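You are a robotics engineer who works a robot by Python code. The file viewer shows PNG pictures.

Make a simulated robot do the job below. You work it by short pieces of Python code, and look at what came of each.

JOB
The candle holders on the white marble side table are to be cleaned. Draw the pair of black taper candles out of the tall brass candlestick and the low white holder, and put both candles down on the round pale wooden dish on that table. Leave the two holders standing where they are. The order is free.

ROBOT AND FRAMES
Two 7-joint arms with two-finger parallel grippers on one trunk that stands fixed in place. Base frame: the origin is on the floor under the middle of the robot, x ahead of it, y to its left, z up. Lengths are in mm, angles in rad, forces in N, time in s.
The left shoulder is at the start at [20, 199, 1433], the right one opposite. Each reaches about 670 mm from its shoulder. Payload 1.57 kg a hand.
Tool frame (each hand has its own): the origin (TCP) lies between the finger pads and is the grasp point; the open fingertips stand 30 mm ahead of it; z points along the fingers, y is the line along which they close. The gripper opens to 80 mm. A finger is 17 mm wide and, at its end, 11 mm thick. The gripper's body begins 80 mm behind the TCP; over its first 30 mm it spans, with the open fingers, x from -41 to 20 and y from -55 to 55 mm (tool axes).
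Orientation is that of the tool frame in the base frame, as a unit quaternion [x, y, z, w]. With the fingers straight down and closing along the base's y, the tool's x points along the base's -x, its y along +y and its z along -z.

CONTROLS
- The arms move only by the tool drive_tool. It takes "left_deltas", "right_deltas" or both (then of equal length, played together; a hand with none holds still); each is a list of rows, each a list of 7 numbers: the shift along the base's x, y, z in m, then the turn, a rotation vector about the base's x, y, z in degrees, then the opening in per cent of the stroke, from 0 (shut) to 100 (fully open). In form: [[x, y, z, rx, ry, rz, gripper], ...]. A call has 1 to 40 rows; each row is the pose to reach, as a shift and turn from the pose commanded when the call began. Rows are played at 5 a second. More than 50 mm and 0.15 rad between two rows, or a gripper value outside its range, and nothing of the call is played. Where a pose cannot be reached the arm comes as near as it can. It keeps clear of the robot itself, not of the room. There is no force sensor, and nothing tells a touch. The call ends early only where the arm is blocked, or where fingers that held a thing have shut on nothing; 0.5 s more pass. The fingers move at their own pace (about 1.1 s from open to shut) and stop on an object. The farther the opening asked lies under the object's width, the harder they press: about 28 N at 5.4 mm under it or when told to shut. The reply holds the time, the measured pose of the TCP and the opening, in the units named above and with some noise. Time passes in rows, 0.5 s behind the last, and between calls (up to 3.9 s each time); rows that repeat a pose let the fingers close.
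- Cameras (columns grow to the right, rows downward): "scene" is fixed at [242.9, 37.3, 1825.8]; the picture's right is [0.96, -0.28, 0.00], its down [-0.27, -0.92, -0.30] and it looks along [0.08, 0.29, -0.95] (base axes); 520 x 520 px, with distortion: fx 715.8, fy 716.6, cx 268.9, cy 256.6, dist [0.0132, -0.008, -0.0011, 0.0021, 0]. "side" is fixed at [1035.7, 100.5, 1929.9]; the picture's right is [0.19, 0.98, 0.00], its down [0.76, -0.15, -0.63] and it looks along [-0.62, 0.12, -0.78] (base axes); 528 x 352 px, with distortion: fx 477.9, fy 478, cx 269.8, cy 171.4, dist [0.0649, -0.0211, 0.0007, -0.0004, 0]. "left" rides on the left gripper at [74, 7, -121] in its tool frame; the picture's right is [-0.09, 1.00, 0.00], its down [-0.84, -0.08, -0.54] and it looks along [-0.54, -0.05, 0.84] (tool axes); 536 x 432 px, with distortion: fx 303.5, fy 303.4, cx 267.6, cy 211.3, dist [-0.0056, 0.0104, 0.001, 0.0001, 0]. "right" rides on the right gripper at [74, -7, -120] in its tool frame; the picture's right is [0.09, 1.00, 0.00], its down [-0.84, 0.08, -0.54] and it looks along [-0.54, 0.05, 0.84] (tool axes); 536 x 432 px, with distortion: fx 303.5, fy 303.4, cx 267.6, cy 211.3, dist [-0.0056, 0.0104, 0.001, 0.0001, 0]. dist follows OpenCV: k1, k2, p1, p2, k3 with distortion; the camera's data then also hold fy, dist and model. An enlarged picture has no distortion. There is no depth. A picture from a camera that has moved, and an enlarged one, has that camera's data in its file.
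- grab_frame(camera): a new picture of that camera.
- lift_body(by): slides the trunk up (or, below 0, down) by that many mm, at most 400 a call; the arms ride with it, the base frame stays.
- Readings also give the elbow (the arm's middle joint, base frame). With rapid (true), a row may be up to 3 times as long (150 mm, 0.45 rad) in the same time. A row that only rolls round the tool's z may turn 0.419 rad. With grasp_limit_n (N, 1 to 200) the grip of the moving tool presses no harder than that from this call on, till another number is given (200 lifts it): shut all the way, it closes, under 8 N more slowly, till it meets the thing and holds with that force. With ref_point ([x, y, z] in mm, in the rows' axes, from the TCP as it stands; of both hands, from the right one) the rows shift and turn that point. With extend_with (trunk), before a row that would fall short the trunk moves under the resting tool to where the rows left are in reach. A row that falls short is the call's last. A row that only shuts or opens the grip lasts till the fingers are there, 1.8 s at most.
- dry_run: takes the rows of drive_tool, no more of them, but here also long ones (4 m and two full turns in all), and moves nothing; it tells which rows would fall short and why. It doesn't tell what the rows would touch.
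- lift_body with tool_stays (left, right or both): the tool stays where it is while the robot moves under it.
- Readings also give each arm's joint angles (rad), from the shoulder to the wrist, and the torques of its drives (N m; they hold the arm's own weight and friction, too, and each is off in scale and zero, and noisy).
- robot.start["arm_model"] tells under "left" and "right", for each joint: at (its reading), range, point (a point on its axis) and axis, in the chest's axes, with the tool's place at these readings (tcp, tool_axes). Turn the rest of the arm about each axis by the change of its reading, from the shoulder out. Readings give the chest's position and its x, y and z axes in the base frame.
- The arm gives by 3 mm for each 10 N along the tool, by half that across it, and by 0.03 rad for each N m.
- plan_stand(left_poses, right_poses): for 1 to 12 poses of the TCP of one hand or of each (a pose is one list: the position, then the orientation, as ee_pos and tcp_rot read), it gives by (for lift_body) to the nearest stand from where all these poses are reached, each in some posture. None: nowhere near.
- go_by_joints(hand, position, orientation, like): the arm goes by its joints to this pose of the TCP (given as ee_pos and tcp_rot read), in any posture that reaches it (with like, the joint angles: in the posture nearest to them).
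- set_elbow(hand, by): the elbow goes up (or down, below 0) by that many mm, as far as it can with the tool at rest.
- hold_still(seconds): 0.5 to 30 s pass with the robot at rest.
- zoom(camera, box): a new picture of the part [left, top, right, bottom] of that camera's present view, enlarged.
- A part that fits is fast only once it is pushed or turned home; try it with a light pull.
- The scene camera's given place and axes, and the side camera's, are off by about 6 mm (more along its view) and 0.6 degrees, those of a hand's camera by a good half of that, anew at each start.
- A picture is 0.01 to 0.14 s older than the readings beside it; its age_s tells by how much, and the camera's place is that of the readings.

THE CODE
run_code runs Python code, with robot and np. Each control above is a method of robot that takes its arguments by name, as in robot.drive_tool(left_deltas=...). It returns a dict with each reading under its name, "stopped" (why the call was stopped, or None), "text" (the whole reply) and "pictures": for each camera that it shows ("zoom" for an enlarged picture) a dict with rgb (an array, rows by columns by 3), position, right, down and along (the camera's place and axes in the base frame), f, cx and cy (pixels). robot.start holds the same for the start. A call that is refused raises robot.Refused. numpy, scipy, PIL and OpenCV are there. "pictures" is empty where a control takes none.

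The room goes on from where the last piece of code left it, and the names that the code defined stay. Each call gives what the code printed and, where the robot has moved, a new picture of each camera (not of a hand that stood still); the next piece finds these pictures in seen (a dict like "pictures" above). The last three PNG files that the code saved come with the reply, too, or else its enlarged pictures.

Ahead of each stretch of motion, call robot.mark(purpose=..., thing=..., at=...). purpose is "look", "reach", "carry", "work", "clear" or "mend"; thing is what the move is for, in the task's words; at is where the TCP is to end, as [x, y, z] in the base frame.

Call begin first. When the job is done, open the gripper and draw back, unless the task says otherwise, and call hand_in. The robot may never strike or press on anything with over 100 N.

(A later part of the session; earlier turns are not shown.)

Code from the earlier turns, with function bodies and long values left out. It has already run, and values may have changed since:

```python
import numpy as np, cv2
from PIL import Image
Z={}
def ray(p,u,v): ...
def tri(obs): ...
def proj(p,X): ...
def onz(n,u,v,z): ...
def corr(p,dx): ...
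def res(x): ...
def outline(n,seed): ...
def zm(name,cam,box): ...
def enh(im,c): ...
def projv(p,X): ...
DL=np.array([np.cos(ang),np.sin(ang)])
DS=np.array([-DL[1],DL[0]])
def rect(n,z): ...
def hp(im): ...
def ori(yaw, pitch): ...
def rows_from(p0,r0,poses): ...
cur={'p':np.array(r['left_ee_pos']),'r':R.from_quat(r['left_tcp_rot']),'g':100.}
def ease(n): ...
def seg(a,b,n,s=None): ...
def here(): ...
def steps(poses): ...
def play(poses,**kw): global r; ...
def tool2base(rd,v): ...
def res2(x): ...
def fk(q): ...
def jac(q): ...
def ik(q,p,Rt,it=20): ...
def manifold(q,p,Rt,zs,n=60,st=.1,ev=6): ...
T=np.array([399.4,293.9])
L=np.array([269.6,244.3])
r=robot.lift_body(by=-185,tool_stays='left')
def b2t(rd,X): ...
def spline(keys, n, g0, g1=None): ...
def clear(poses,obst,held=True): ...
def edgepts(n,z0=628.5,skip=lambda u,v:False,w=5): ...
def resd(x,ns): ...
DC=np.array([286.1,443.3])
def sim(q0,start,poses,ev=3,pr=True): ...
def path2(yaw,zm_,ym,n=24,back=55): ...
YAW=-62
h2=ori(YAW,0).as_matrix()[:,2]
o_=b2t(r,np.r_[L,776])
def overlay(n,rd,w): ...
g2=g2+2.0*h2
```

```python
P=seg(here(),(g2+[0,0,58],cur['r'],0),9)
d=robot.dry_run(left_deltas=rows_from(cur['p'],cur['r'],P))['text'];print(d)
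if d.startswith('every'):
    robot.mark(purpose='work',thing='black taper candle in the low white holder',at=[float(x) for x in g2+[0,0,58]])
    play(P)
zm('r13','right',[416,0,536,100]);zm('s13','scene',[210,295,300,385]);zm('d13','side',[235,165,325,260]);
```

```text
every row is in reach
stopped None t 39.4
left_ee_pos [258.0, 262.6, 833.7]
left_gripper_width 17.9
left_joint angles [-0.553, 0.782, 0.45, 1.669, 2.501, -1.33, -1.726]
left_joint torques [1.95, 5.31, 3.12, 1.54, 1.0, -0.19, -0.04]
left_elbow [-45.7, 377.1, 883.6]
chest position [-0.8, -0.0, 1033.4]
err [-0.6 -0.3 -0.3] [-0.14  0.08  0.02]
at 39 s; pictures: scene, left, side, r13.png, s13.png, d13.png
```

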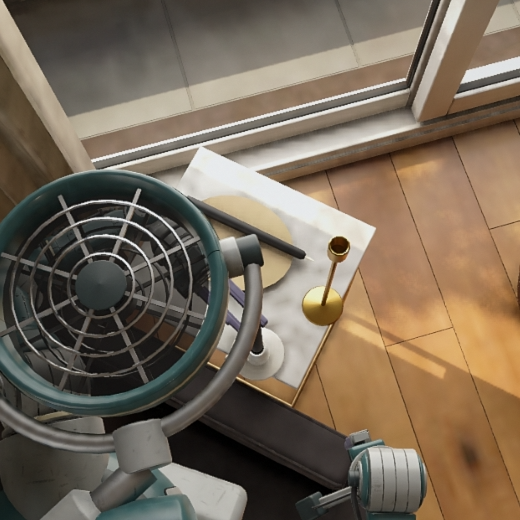

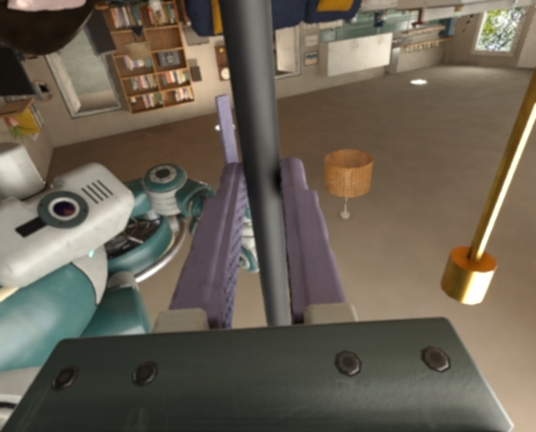

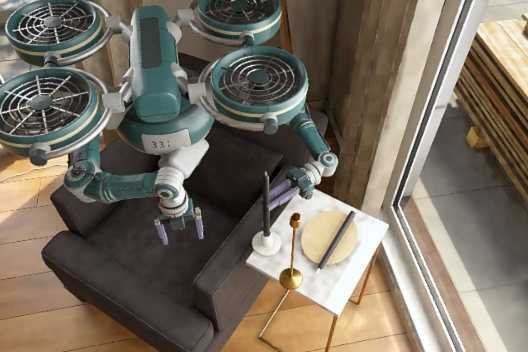

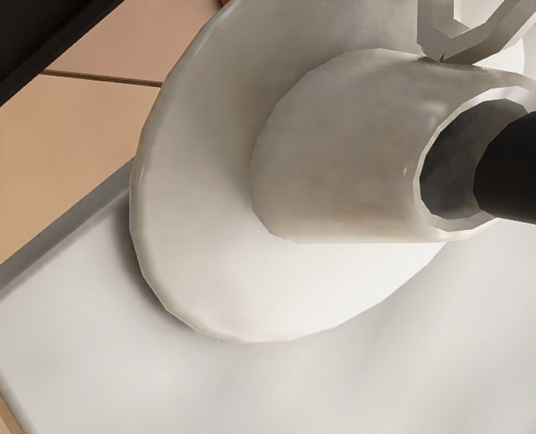

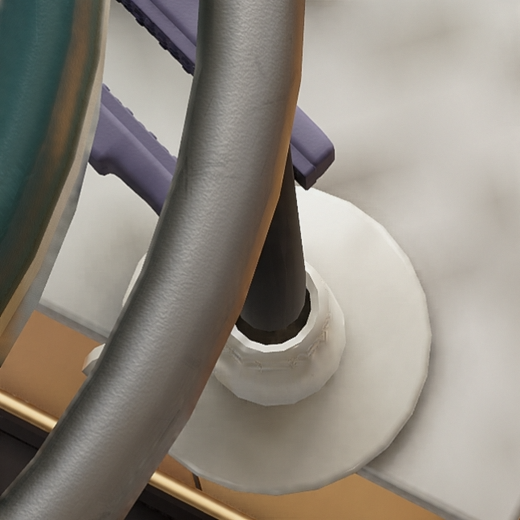

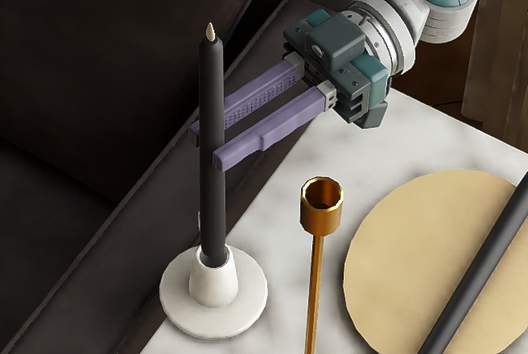

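```python
X,e=tri([('s13',267,295),('d13',214,256),('r13',515,164)]);print('foot',X,e,b2t(r,X))
print('handle top',tri([('b',150,338),('d10',188,206)]))
pl2=DC-24*DS-3*DL;a0=cur['p']
keys=[(0,*a0,YAW,0),(.2,a0[0],a0[1]+28,a0[2]+6,-61,14),(.55,259,368,795,-54,52),(.82,*(pl2+[-5,-4]),722,-45,81),(1,*pl2,674,-42.4,90.6)]
P=spline(keys,24,0)
print(steps(P),clear(P,[(T,946,8)]))
for p,rot,_ in P[::2]: print((p+rot.apply([145,0,23])).round(0),(p+rot.apply([-147,0,23])).round(0))
print(robot.dry_run(left_deltas=rows_from(cur['p'],cur['r'],P+[(np.r_[pl2,659],ori(-42.4,90.6),0)]))['text'])
sim(r['left_joint angles'],here(),P,ev=4);
```

```text
foot [268.8 246.6 679.7] [0.6, 1.6, 1.1] [154.    2.4  19. ]
handle top (array([234.3, 241.1, 694.6]), [0.8, 0.8])
(np.float64(19.468838790200028), 0.11083015938324234) [[99, 99, 98, 96, 94, 93, 93, 93, 87, 79, 70, 60, 51, 41, 30, 21, 17, 18, 18, 18, 19, 19, 19, 19]]
[269. 244. 689.] [270. 243. 981.]
[266. 256. 691.] [273. 242. 983.]
[258. 283. 693.] [281. 241. 981.]
[247. 319. 694.] [292. 240. 971.]
[233. 364. 691.] [306. 243. 947.]
[216. 409. 688.] [321. 251. 910.]
[200. 449. 688.] [336. 263. 867.]
[184. 486. 687.] [350. 284. 815.]
[169. 514. 682.] [363. 309. 756.]
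[162. 524. 673.] [370. 321. 706.]
[160. 525. 661.] [374. 327. 669.]
[160. 526. 654.] [376. 329. 652.]
every row is in reach
[259. 266. 836.] [-0.57  0.8   0.48  1.68  2.5  -1.32 -1.7 ] [-46. 379. 886.] [160. 451. 841.]
[259. 290. 840.] [-0.71  0.93  0.64  1.75  2.42 -1.27 -1.58] [-50. 399. 918.] [160. 469. 889.]
[259. 333. 822.] [-0.9   1.07  0.86  1.79  2.19 -1.23 -1.37] [-47. 417. 957.] [166. 479. 941.]
[259. 380. 784.] [-1.04  1.22  0.94  1.8   1.86 -1.19 -1.09] [-27. 430. 986.] [191. 469. 962.]
[262. 423. 726.] [-1.16  1.51  0.78  1.68  1.63 -1.06 -0.77] [  30.  438. 1016.] [236. 449. 933.]
[267. 428. 680.] [-1.34  1.79  0.66  1.55  1.65 -0.89 -0.59] [  91.  428. 1027.] [266. 428. 890.]
[268. 428. 674.] [-1.37  1.83  0.66  1.53  1.67 -0.87 -0.58] [  98.  426. 1026.] [269. 426. 884.]
at 39 s; pictures: scene, side
```

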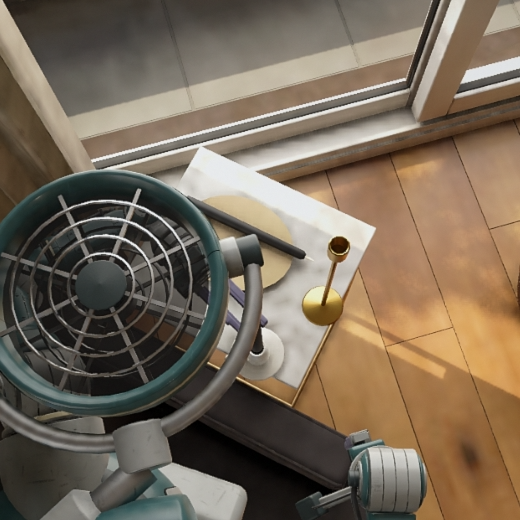

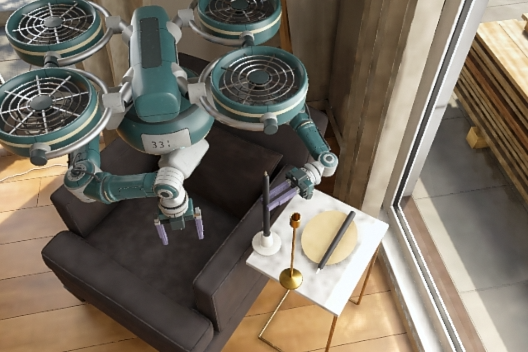

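```python
pl2=DC-23*DS+2*DL
keys=[(0,*a0,YAW,0),(.1,a0[0],a0[1],a0[2]+18,YAW,0),(.28,253,312,850,-61,15),(.58,250,402,790,-55,51),(.84,*(pl2+[-8,4]),718,-45,81),(1,*pl2,675,-42.4,90.6)]
P=spline(keys,27,0)
print(steps(P),clear(P,[(T,946,8)]))
print([tuple((p+rot.apply([154,0,23])).round(0).astype(int).tolist()) for p,rot,_ in P])
d=robot.dry_run(left_deltas=rows_from(cur['p'],cur['r'],P+[(np.r_[pl2,659],ori(-42.4,90.6),0),(np.r_[pl2,760],ori(-42.4,90.6),0)]))['text'];print(d)
if d.startswith('every'):
    robot.mark(purpose='carry',thing='black taper candle from the low white holder',at=[float(x) for x in np.r_[pl2,661]])
    play(P)
zm('s14','scene',[150,170,350,330]);zm('d14','side',[285,195,375,275]);zm('l14','left',[0,0,536,432]);
```

```text
(np.float64(18.561842466919867), 0.10639882490428579) [[100, 100, 100, 100, 99, 98, 97, 98, 100, 97, 88, 79, 71, 64, 57, 50, 41, 33, 26, 22, 20, 19, 18, 17, 16, 15, 15]]
[(269, 243, 681), (269, 243, 685), (269, 243, 690), (269, 243, 696), (269, 244, 698), (265, 258, 697), (257, 283, 696), (249, 311, 695), (242, 336, 695), (235, 362, 693), (227, 389, 690), (218, 417, 685), (209, 443, 681), (200, 466, 678), (192, 484, 675), (184, 498, 675), (177, 511, 675), (170, 521, 675), (165, 528, 675), (161, 532, 674), (159, 534, 671), (158, 534, 668), (157, 533, 664), (158, 532, 660), (158, 530, 656), (158, 529, 654), (158, 529, 654)]
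every row is in reach
stopped None t 45.6
left_ee_pos [272.3, 424.9, 673.9]
left_gripper_width 17.9
left_joint angles [0.117, 1.157, -0.298, 1.517, 1.159, -1.4, -0.672]
left_joint torques [5.01, 7.37, 3.45, 0.48, -0.07, -0.04, -0.02]
left_elbow [57.7, 414.0, 935.7]
chest position [-0.7, -0.0, 1033.8]
err [ 0.2 -0.1 -1.1] [-0.24 -0.02 -0.05]
at 46 s; pictures: scene, left, side, s14.png, d14.png, l14.png
```

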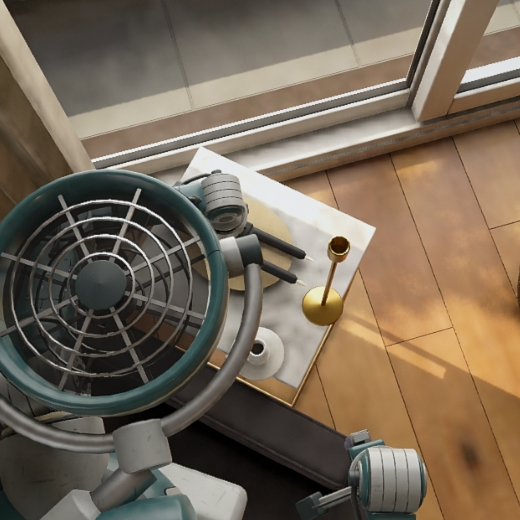

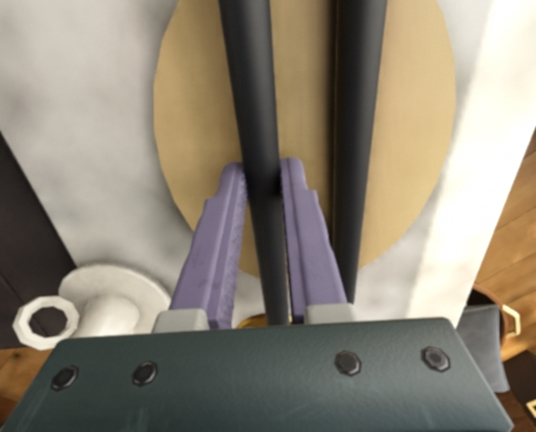

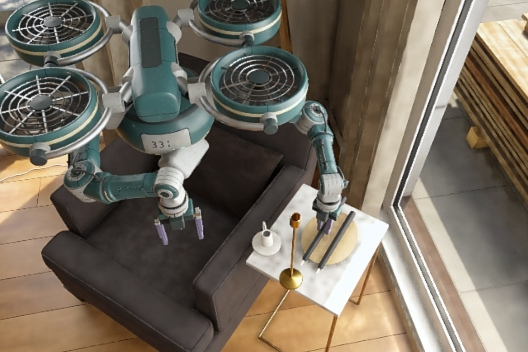

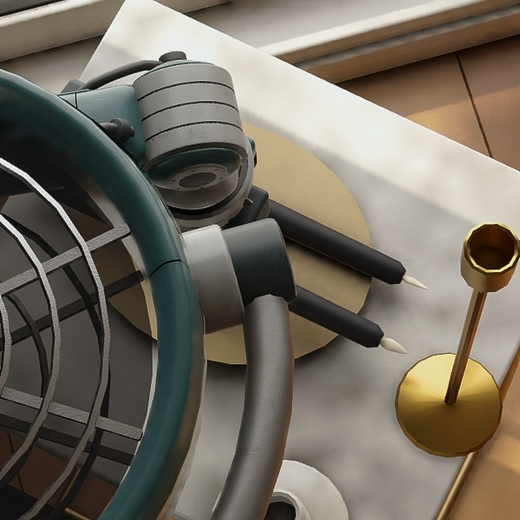

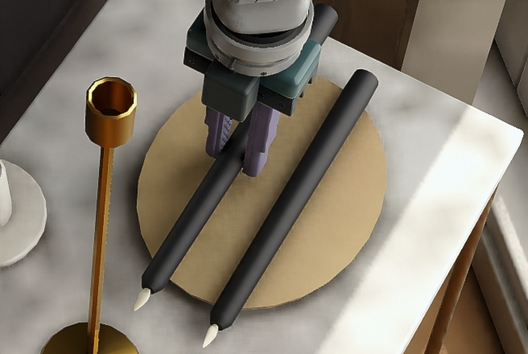

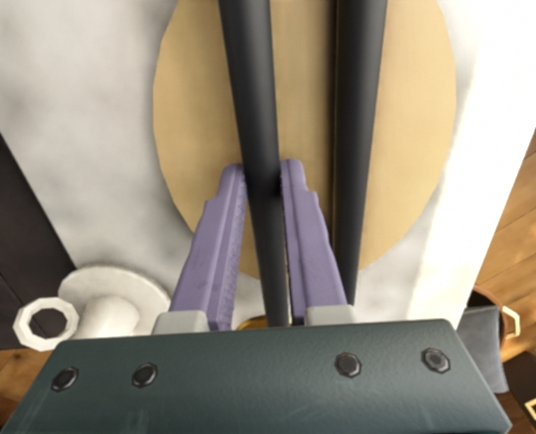

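```python
W={}
for k,o in {'wick2':[('s14',406,353),('d14',135,310)],'wickb2':[('s14',381,341),('d14',149,289)],'wick1':[('s14',428,289),('d14',203,348)],'wickb1':[('s14',404,277),('d14',216,325)]}.items():
    X,e=tri(o);W[k]=X;print(k,X,e,b2t(r,X))
gap=(W['wick2'][2]+W['wickb2'][2]-W['wick1'][2]-W['wickb1'][2])/2;print('gap',gap)
tgt2=np.r_[pl2,float(np.clip(673.9-gap-1.2,659.8,662))];print(tgt2)
robot.mark(purpose='carry',thing='black taper candle from the low white holder',at=[float(x) for x in tgt2])
play(seg(here(),(tgt2,ori(-42.4,90.5),0),6))
zm('s15','scene',[150,170,350,330]);zm('d15','side',[285,195,375,275]);zm('l15','left',[195,120,345,240]);
```

```text
wick2 [378.7 328.  651.4] [0.3, 0.3] [-144.1    0.4   21.4]
wickb2 [365.3 340.6 651.7] [0.6, 0.6] [-125.7    0.6   21.3]
wick1 [407.4 369.2 637.1] [0.2, 0.2] [-137.5   50.2   35.6]
wickb1 [394.1 381.2 640.1] [0.1, 0.1] [-119.6   50.1   32.8]
gap 12.949999999999932
[272.06795577 424.96692239 659.8       ]
stopped None t 47.1
left_ee_pos [272.1, 424.6, 659.7]
left_gripper_width 17.9
left_joint angles [0.124, 1.122, -0.319, 1.477, 1.131, -1.372, -0.689]
left_joint torques [4.12, 6.26, 2.43, -0.09, -0.25, 0.33, -0.05]
left_elbow [58.6, 414.2, 926.0]
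chest position [-0.7, 0.6, 1034.3]
err [ 0.  -0.4 -0.1] [-0.17  0.06 -0.05]
at 47 s; pictures: scene, left, side, s15.png, d15.png, l15.png
```

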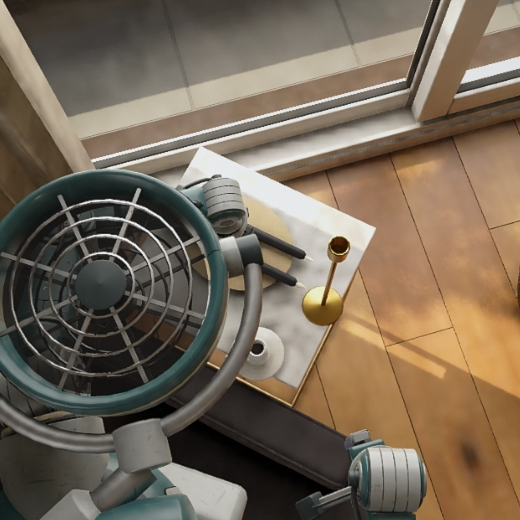

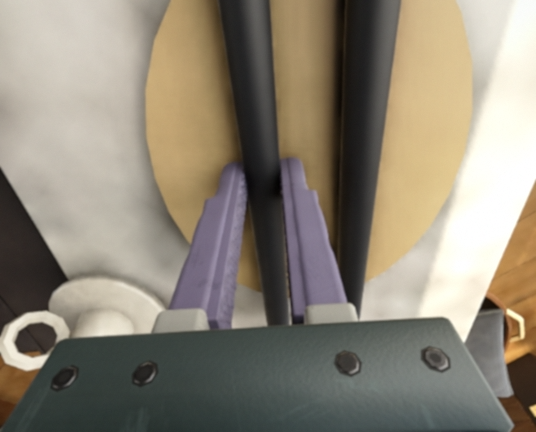

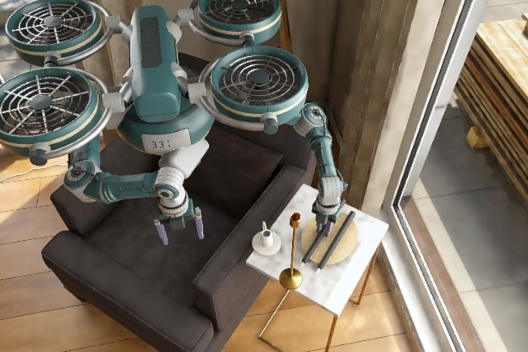

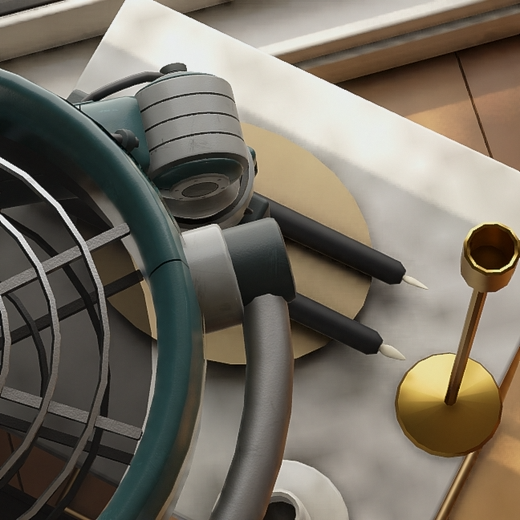

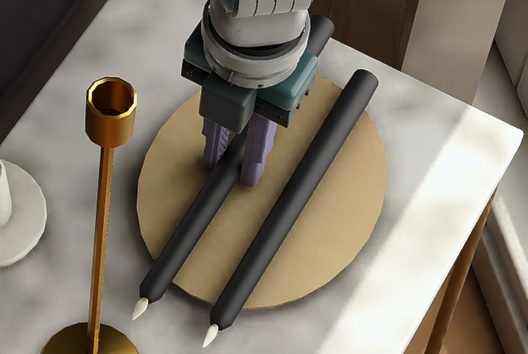

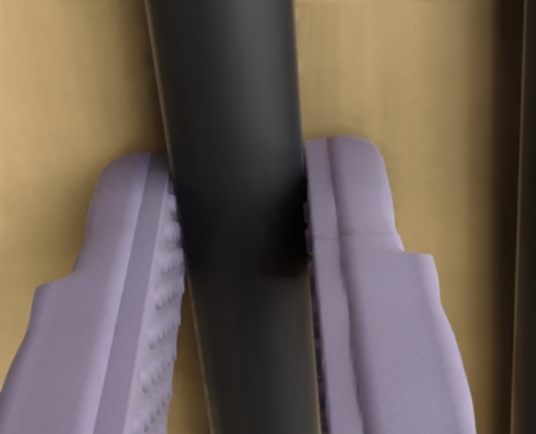

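```python
print(tri([('s15',406,360),('d15',132,320)]),tri([('s15',380,347),('d15',146,299)]))
robot.mark(purpose='clear',thing='black taper candle on the wooden dish',at=[float(x) for x in tgt2])
play([(tgt2+[0,0,.3],cur['r'],28),(tgt2+[0,0,1],cur['r'],34),(tgt2+[0,0,2],cur['r'],42)])
zm('s16','scene',[150,170,350,330]);zm('d16','side',[285,195,375,275]);zm('l16','left',[195,120,345,240]);
```

```text
(array([378.9, 326.7, 638.3]), [0.2, 0.2]) (array([365. , 339.9, 638. ]), [0.1, 0.1])
stopped None t 48.4
left_ee_pos [271.8, 424.5, 661.5]
left_gripper_width 33.6
left_joint angles [0.124, 1.124, -0.318, 1.478, 1.134, -1.374, -0.689]
left_joint torques [4.13, 8.1, 3.62, 0.82, 0.06, 0.0, 0.04]
left_elbow [58.6, 414.2, 926.0]
chest position [-0.6, 0.4, 1034.1]
err [-0.3 -0.5 -0.3] [-0.17  0.06 -0.05]
at 48 s; pictures: scene, left, side, s16.png, d16.png, l16.png
```

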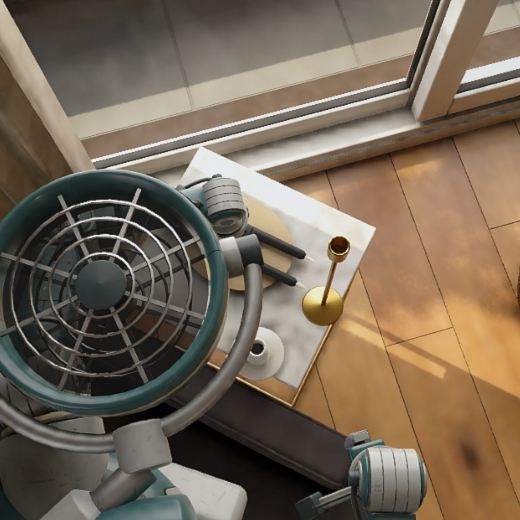

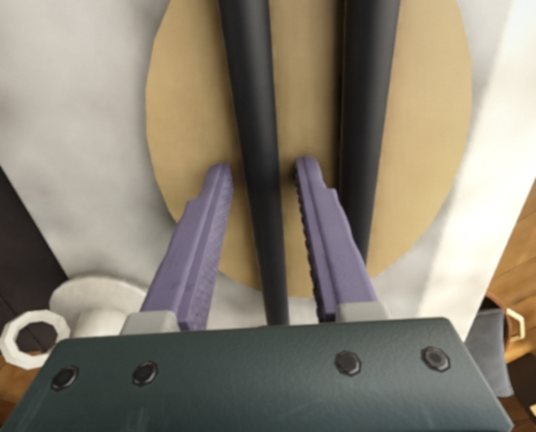

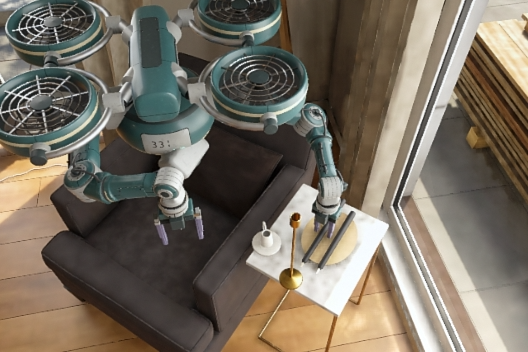

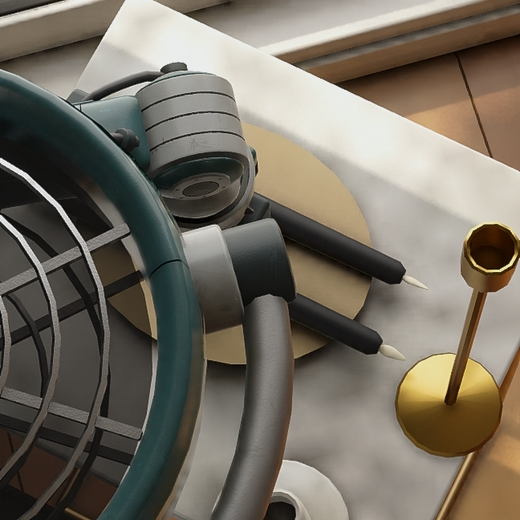

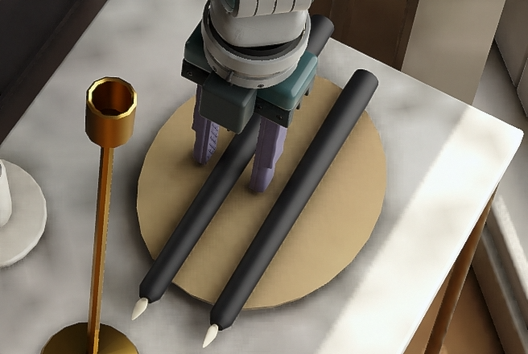

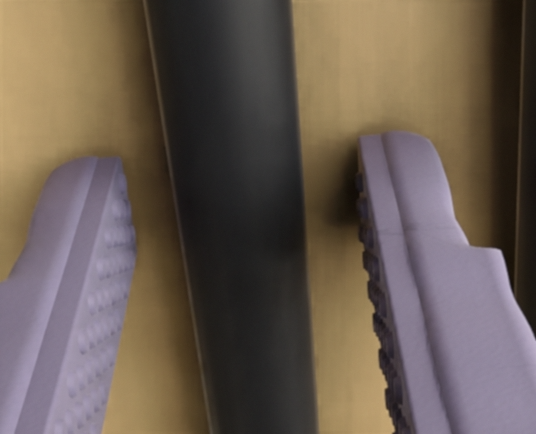

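```python
end=cur['p']+[0,30,150]
P=[]
for k in ease(10):
    dz=150*k;u=np.clip((dz-45)/105,0,1)
    P.append((cur['p']+[0,30*u,dz],cur['r'],42+58*u))
d=robot.dry_run(left_deltas=rows_from(cur['p'],cur['r'],P))['text'];print(d)
if d.startswith('every'):
    robot.mark(purpose='clear',thing='black taper candles on the wooden dish',at=[float(x) for x in end])
    play(P)
zm('s17','scene',[160,150,400,410]);zm('d17','side',[285,195,375,275]);zm('e17','side',[230,145,400,325]);
```

```text
every row is in reach
stopped None t 50.8
left_ee_pos [272.7, 455.4, 813.3]
left_gripper_width 78.2
left_joint angles [0.175, 1.456, -0.103, 1.597, 1.454, -1.648, -0.707]
left_joint torques [4.76, 8.1, 3.66, -0.38, -0.07, -0.03, -0.03]
left_elbow [51.5, 434.3, 1008.9]
chest position [-0.6, 0.4, 1034.1]
err [0.6 0.4 1.5] [-0.04 -0.24 -0.31]
at 51 s; pictures: scene, left, side, s17.png, d17.png, e17.png
```

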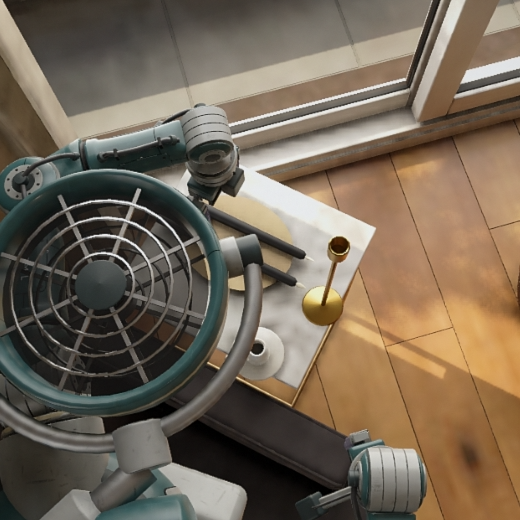

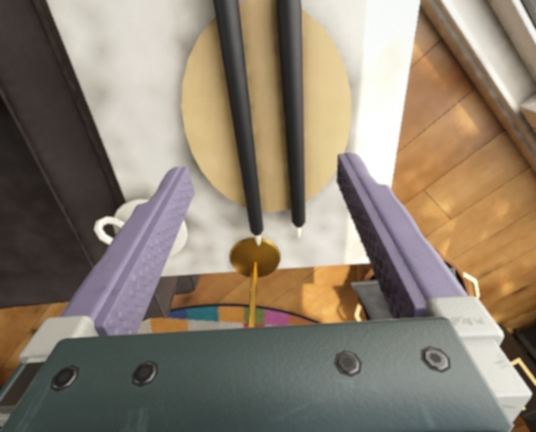

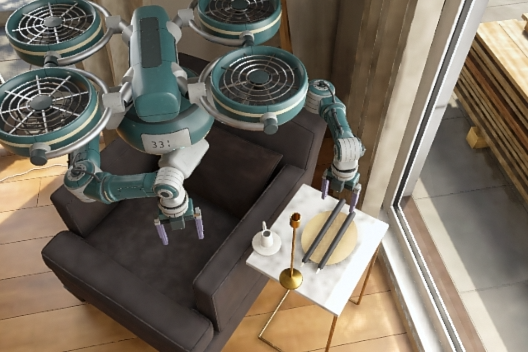

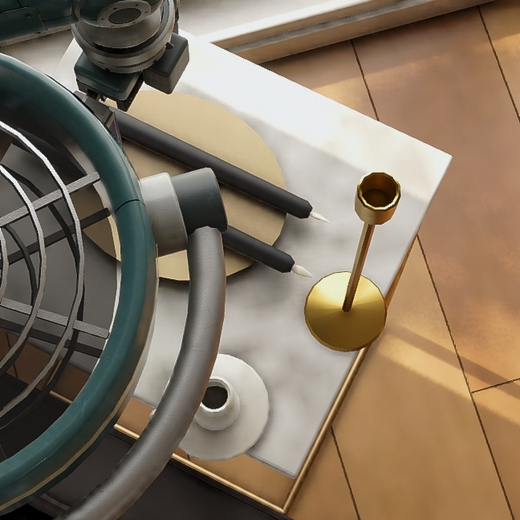

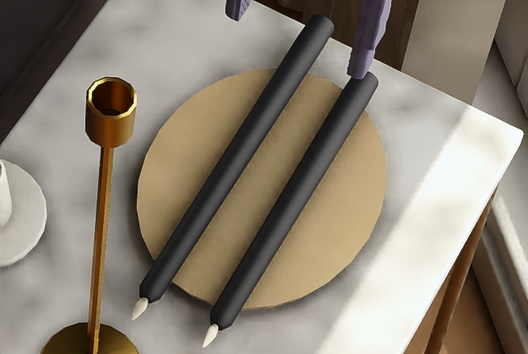

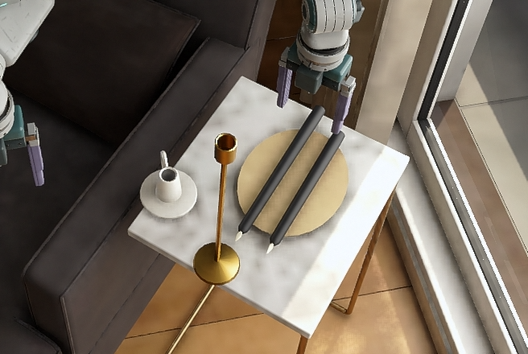

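Request:
hand_in()

```text
Handed in.
```

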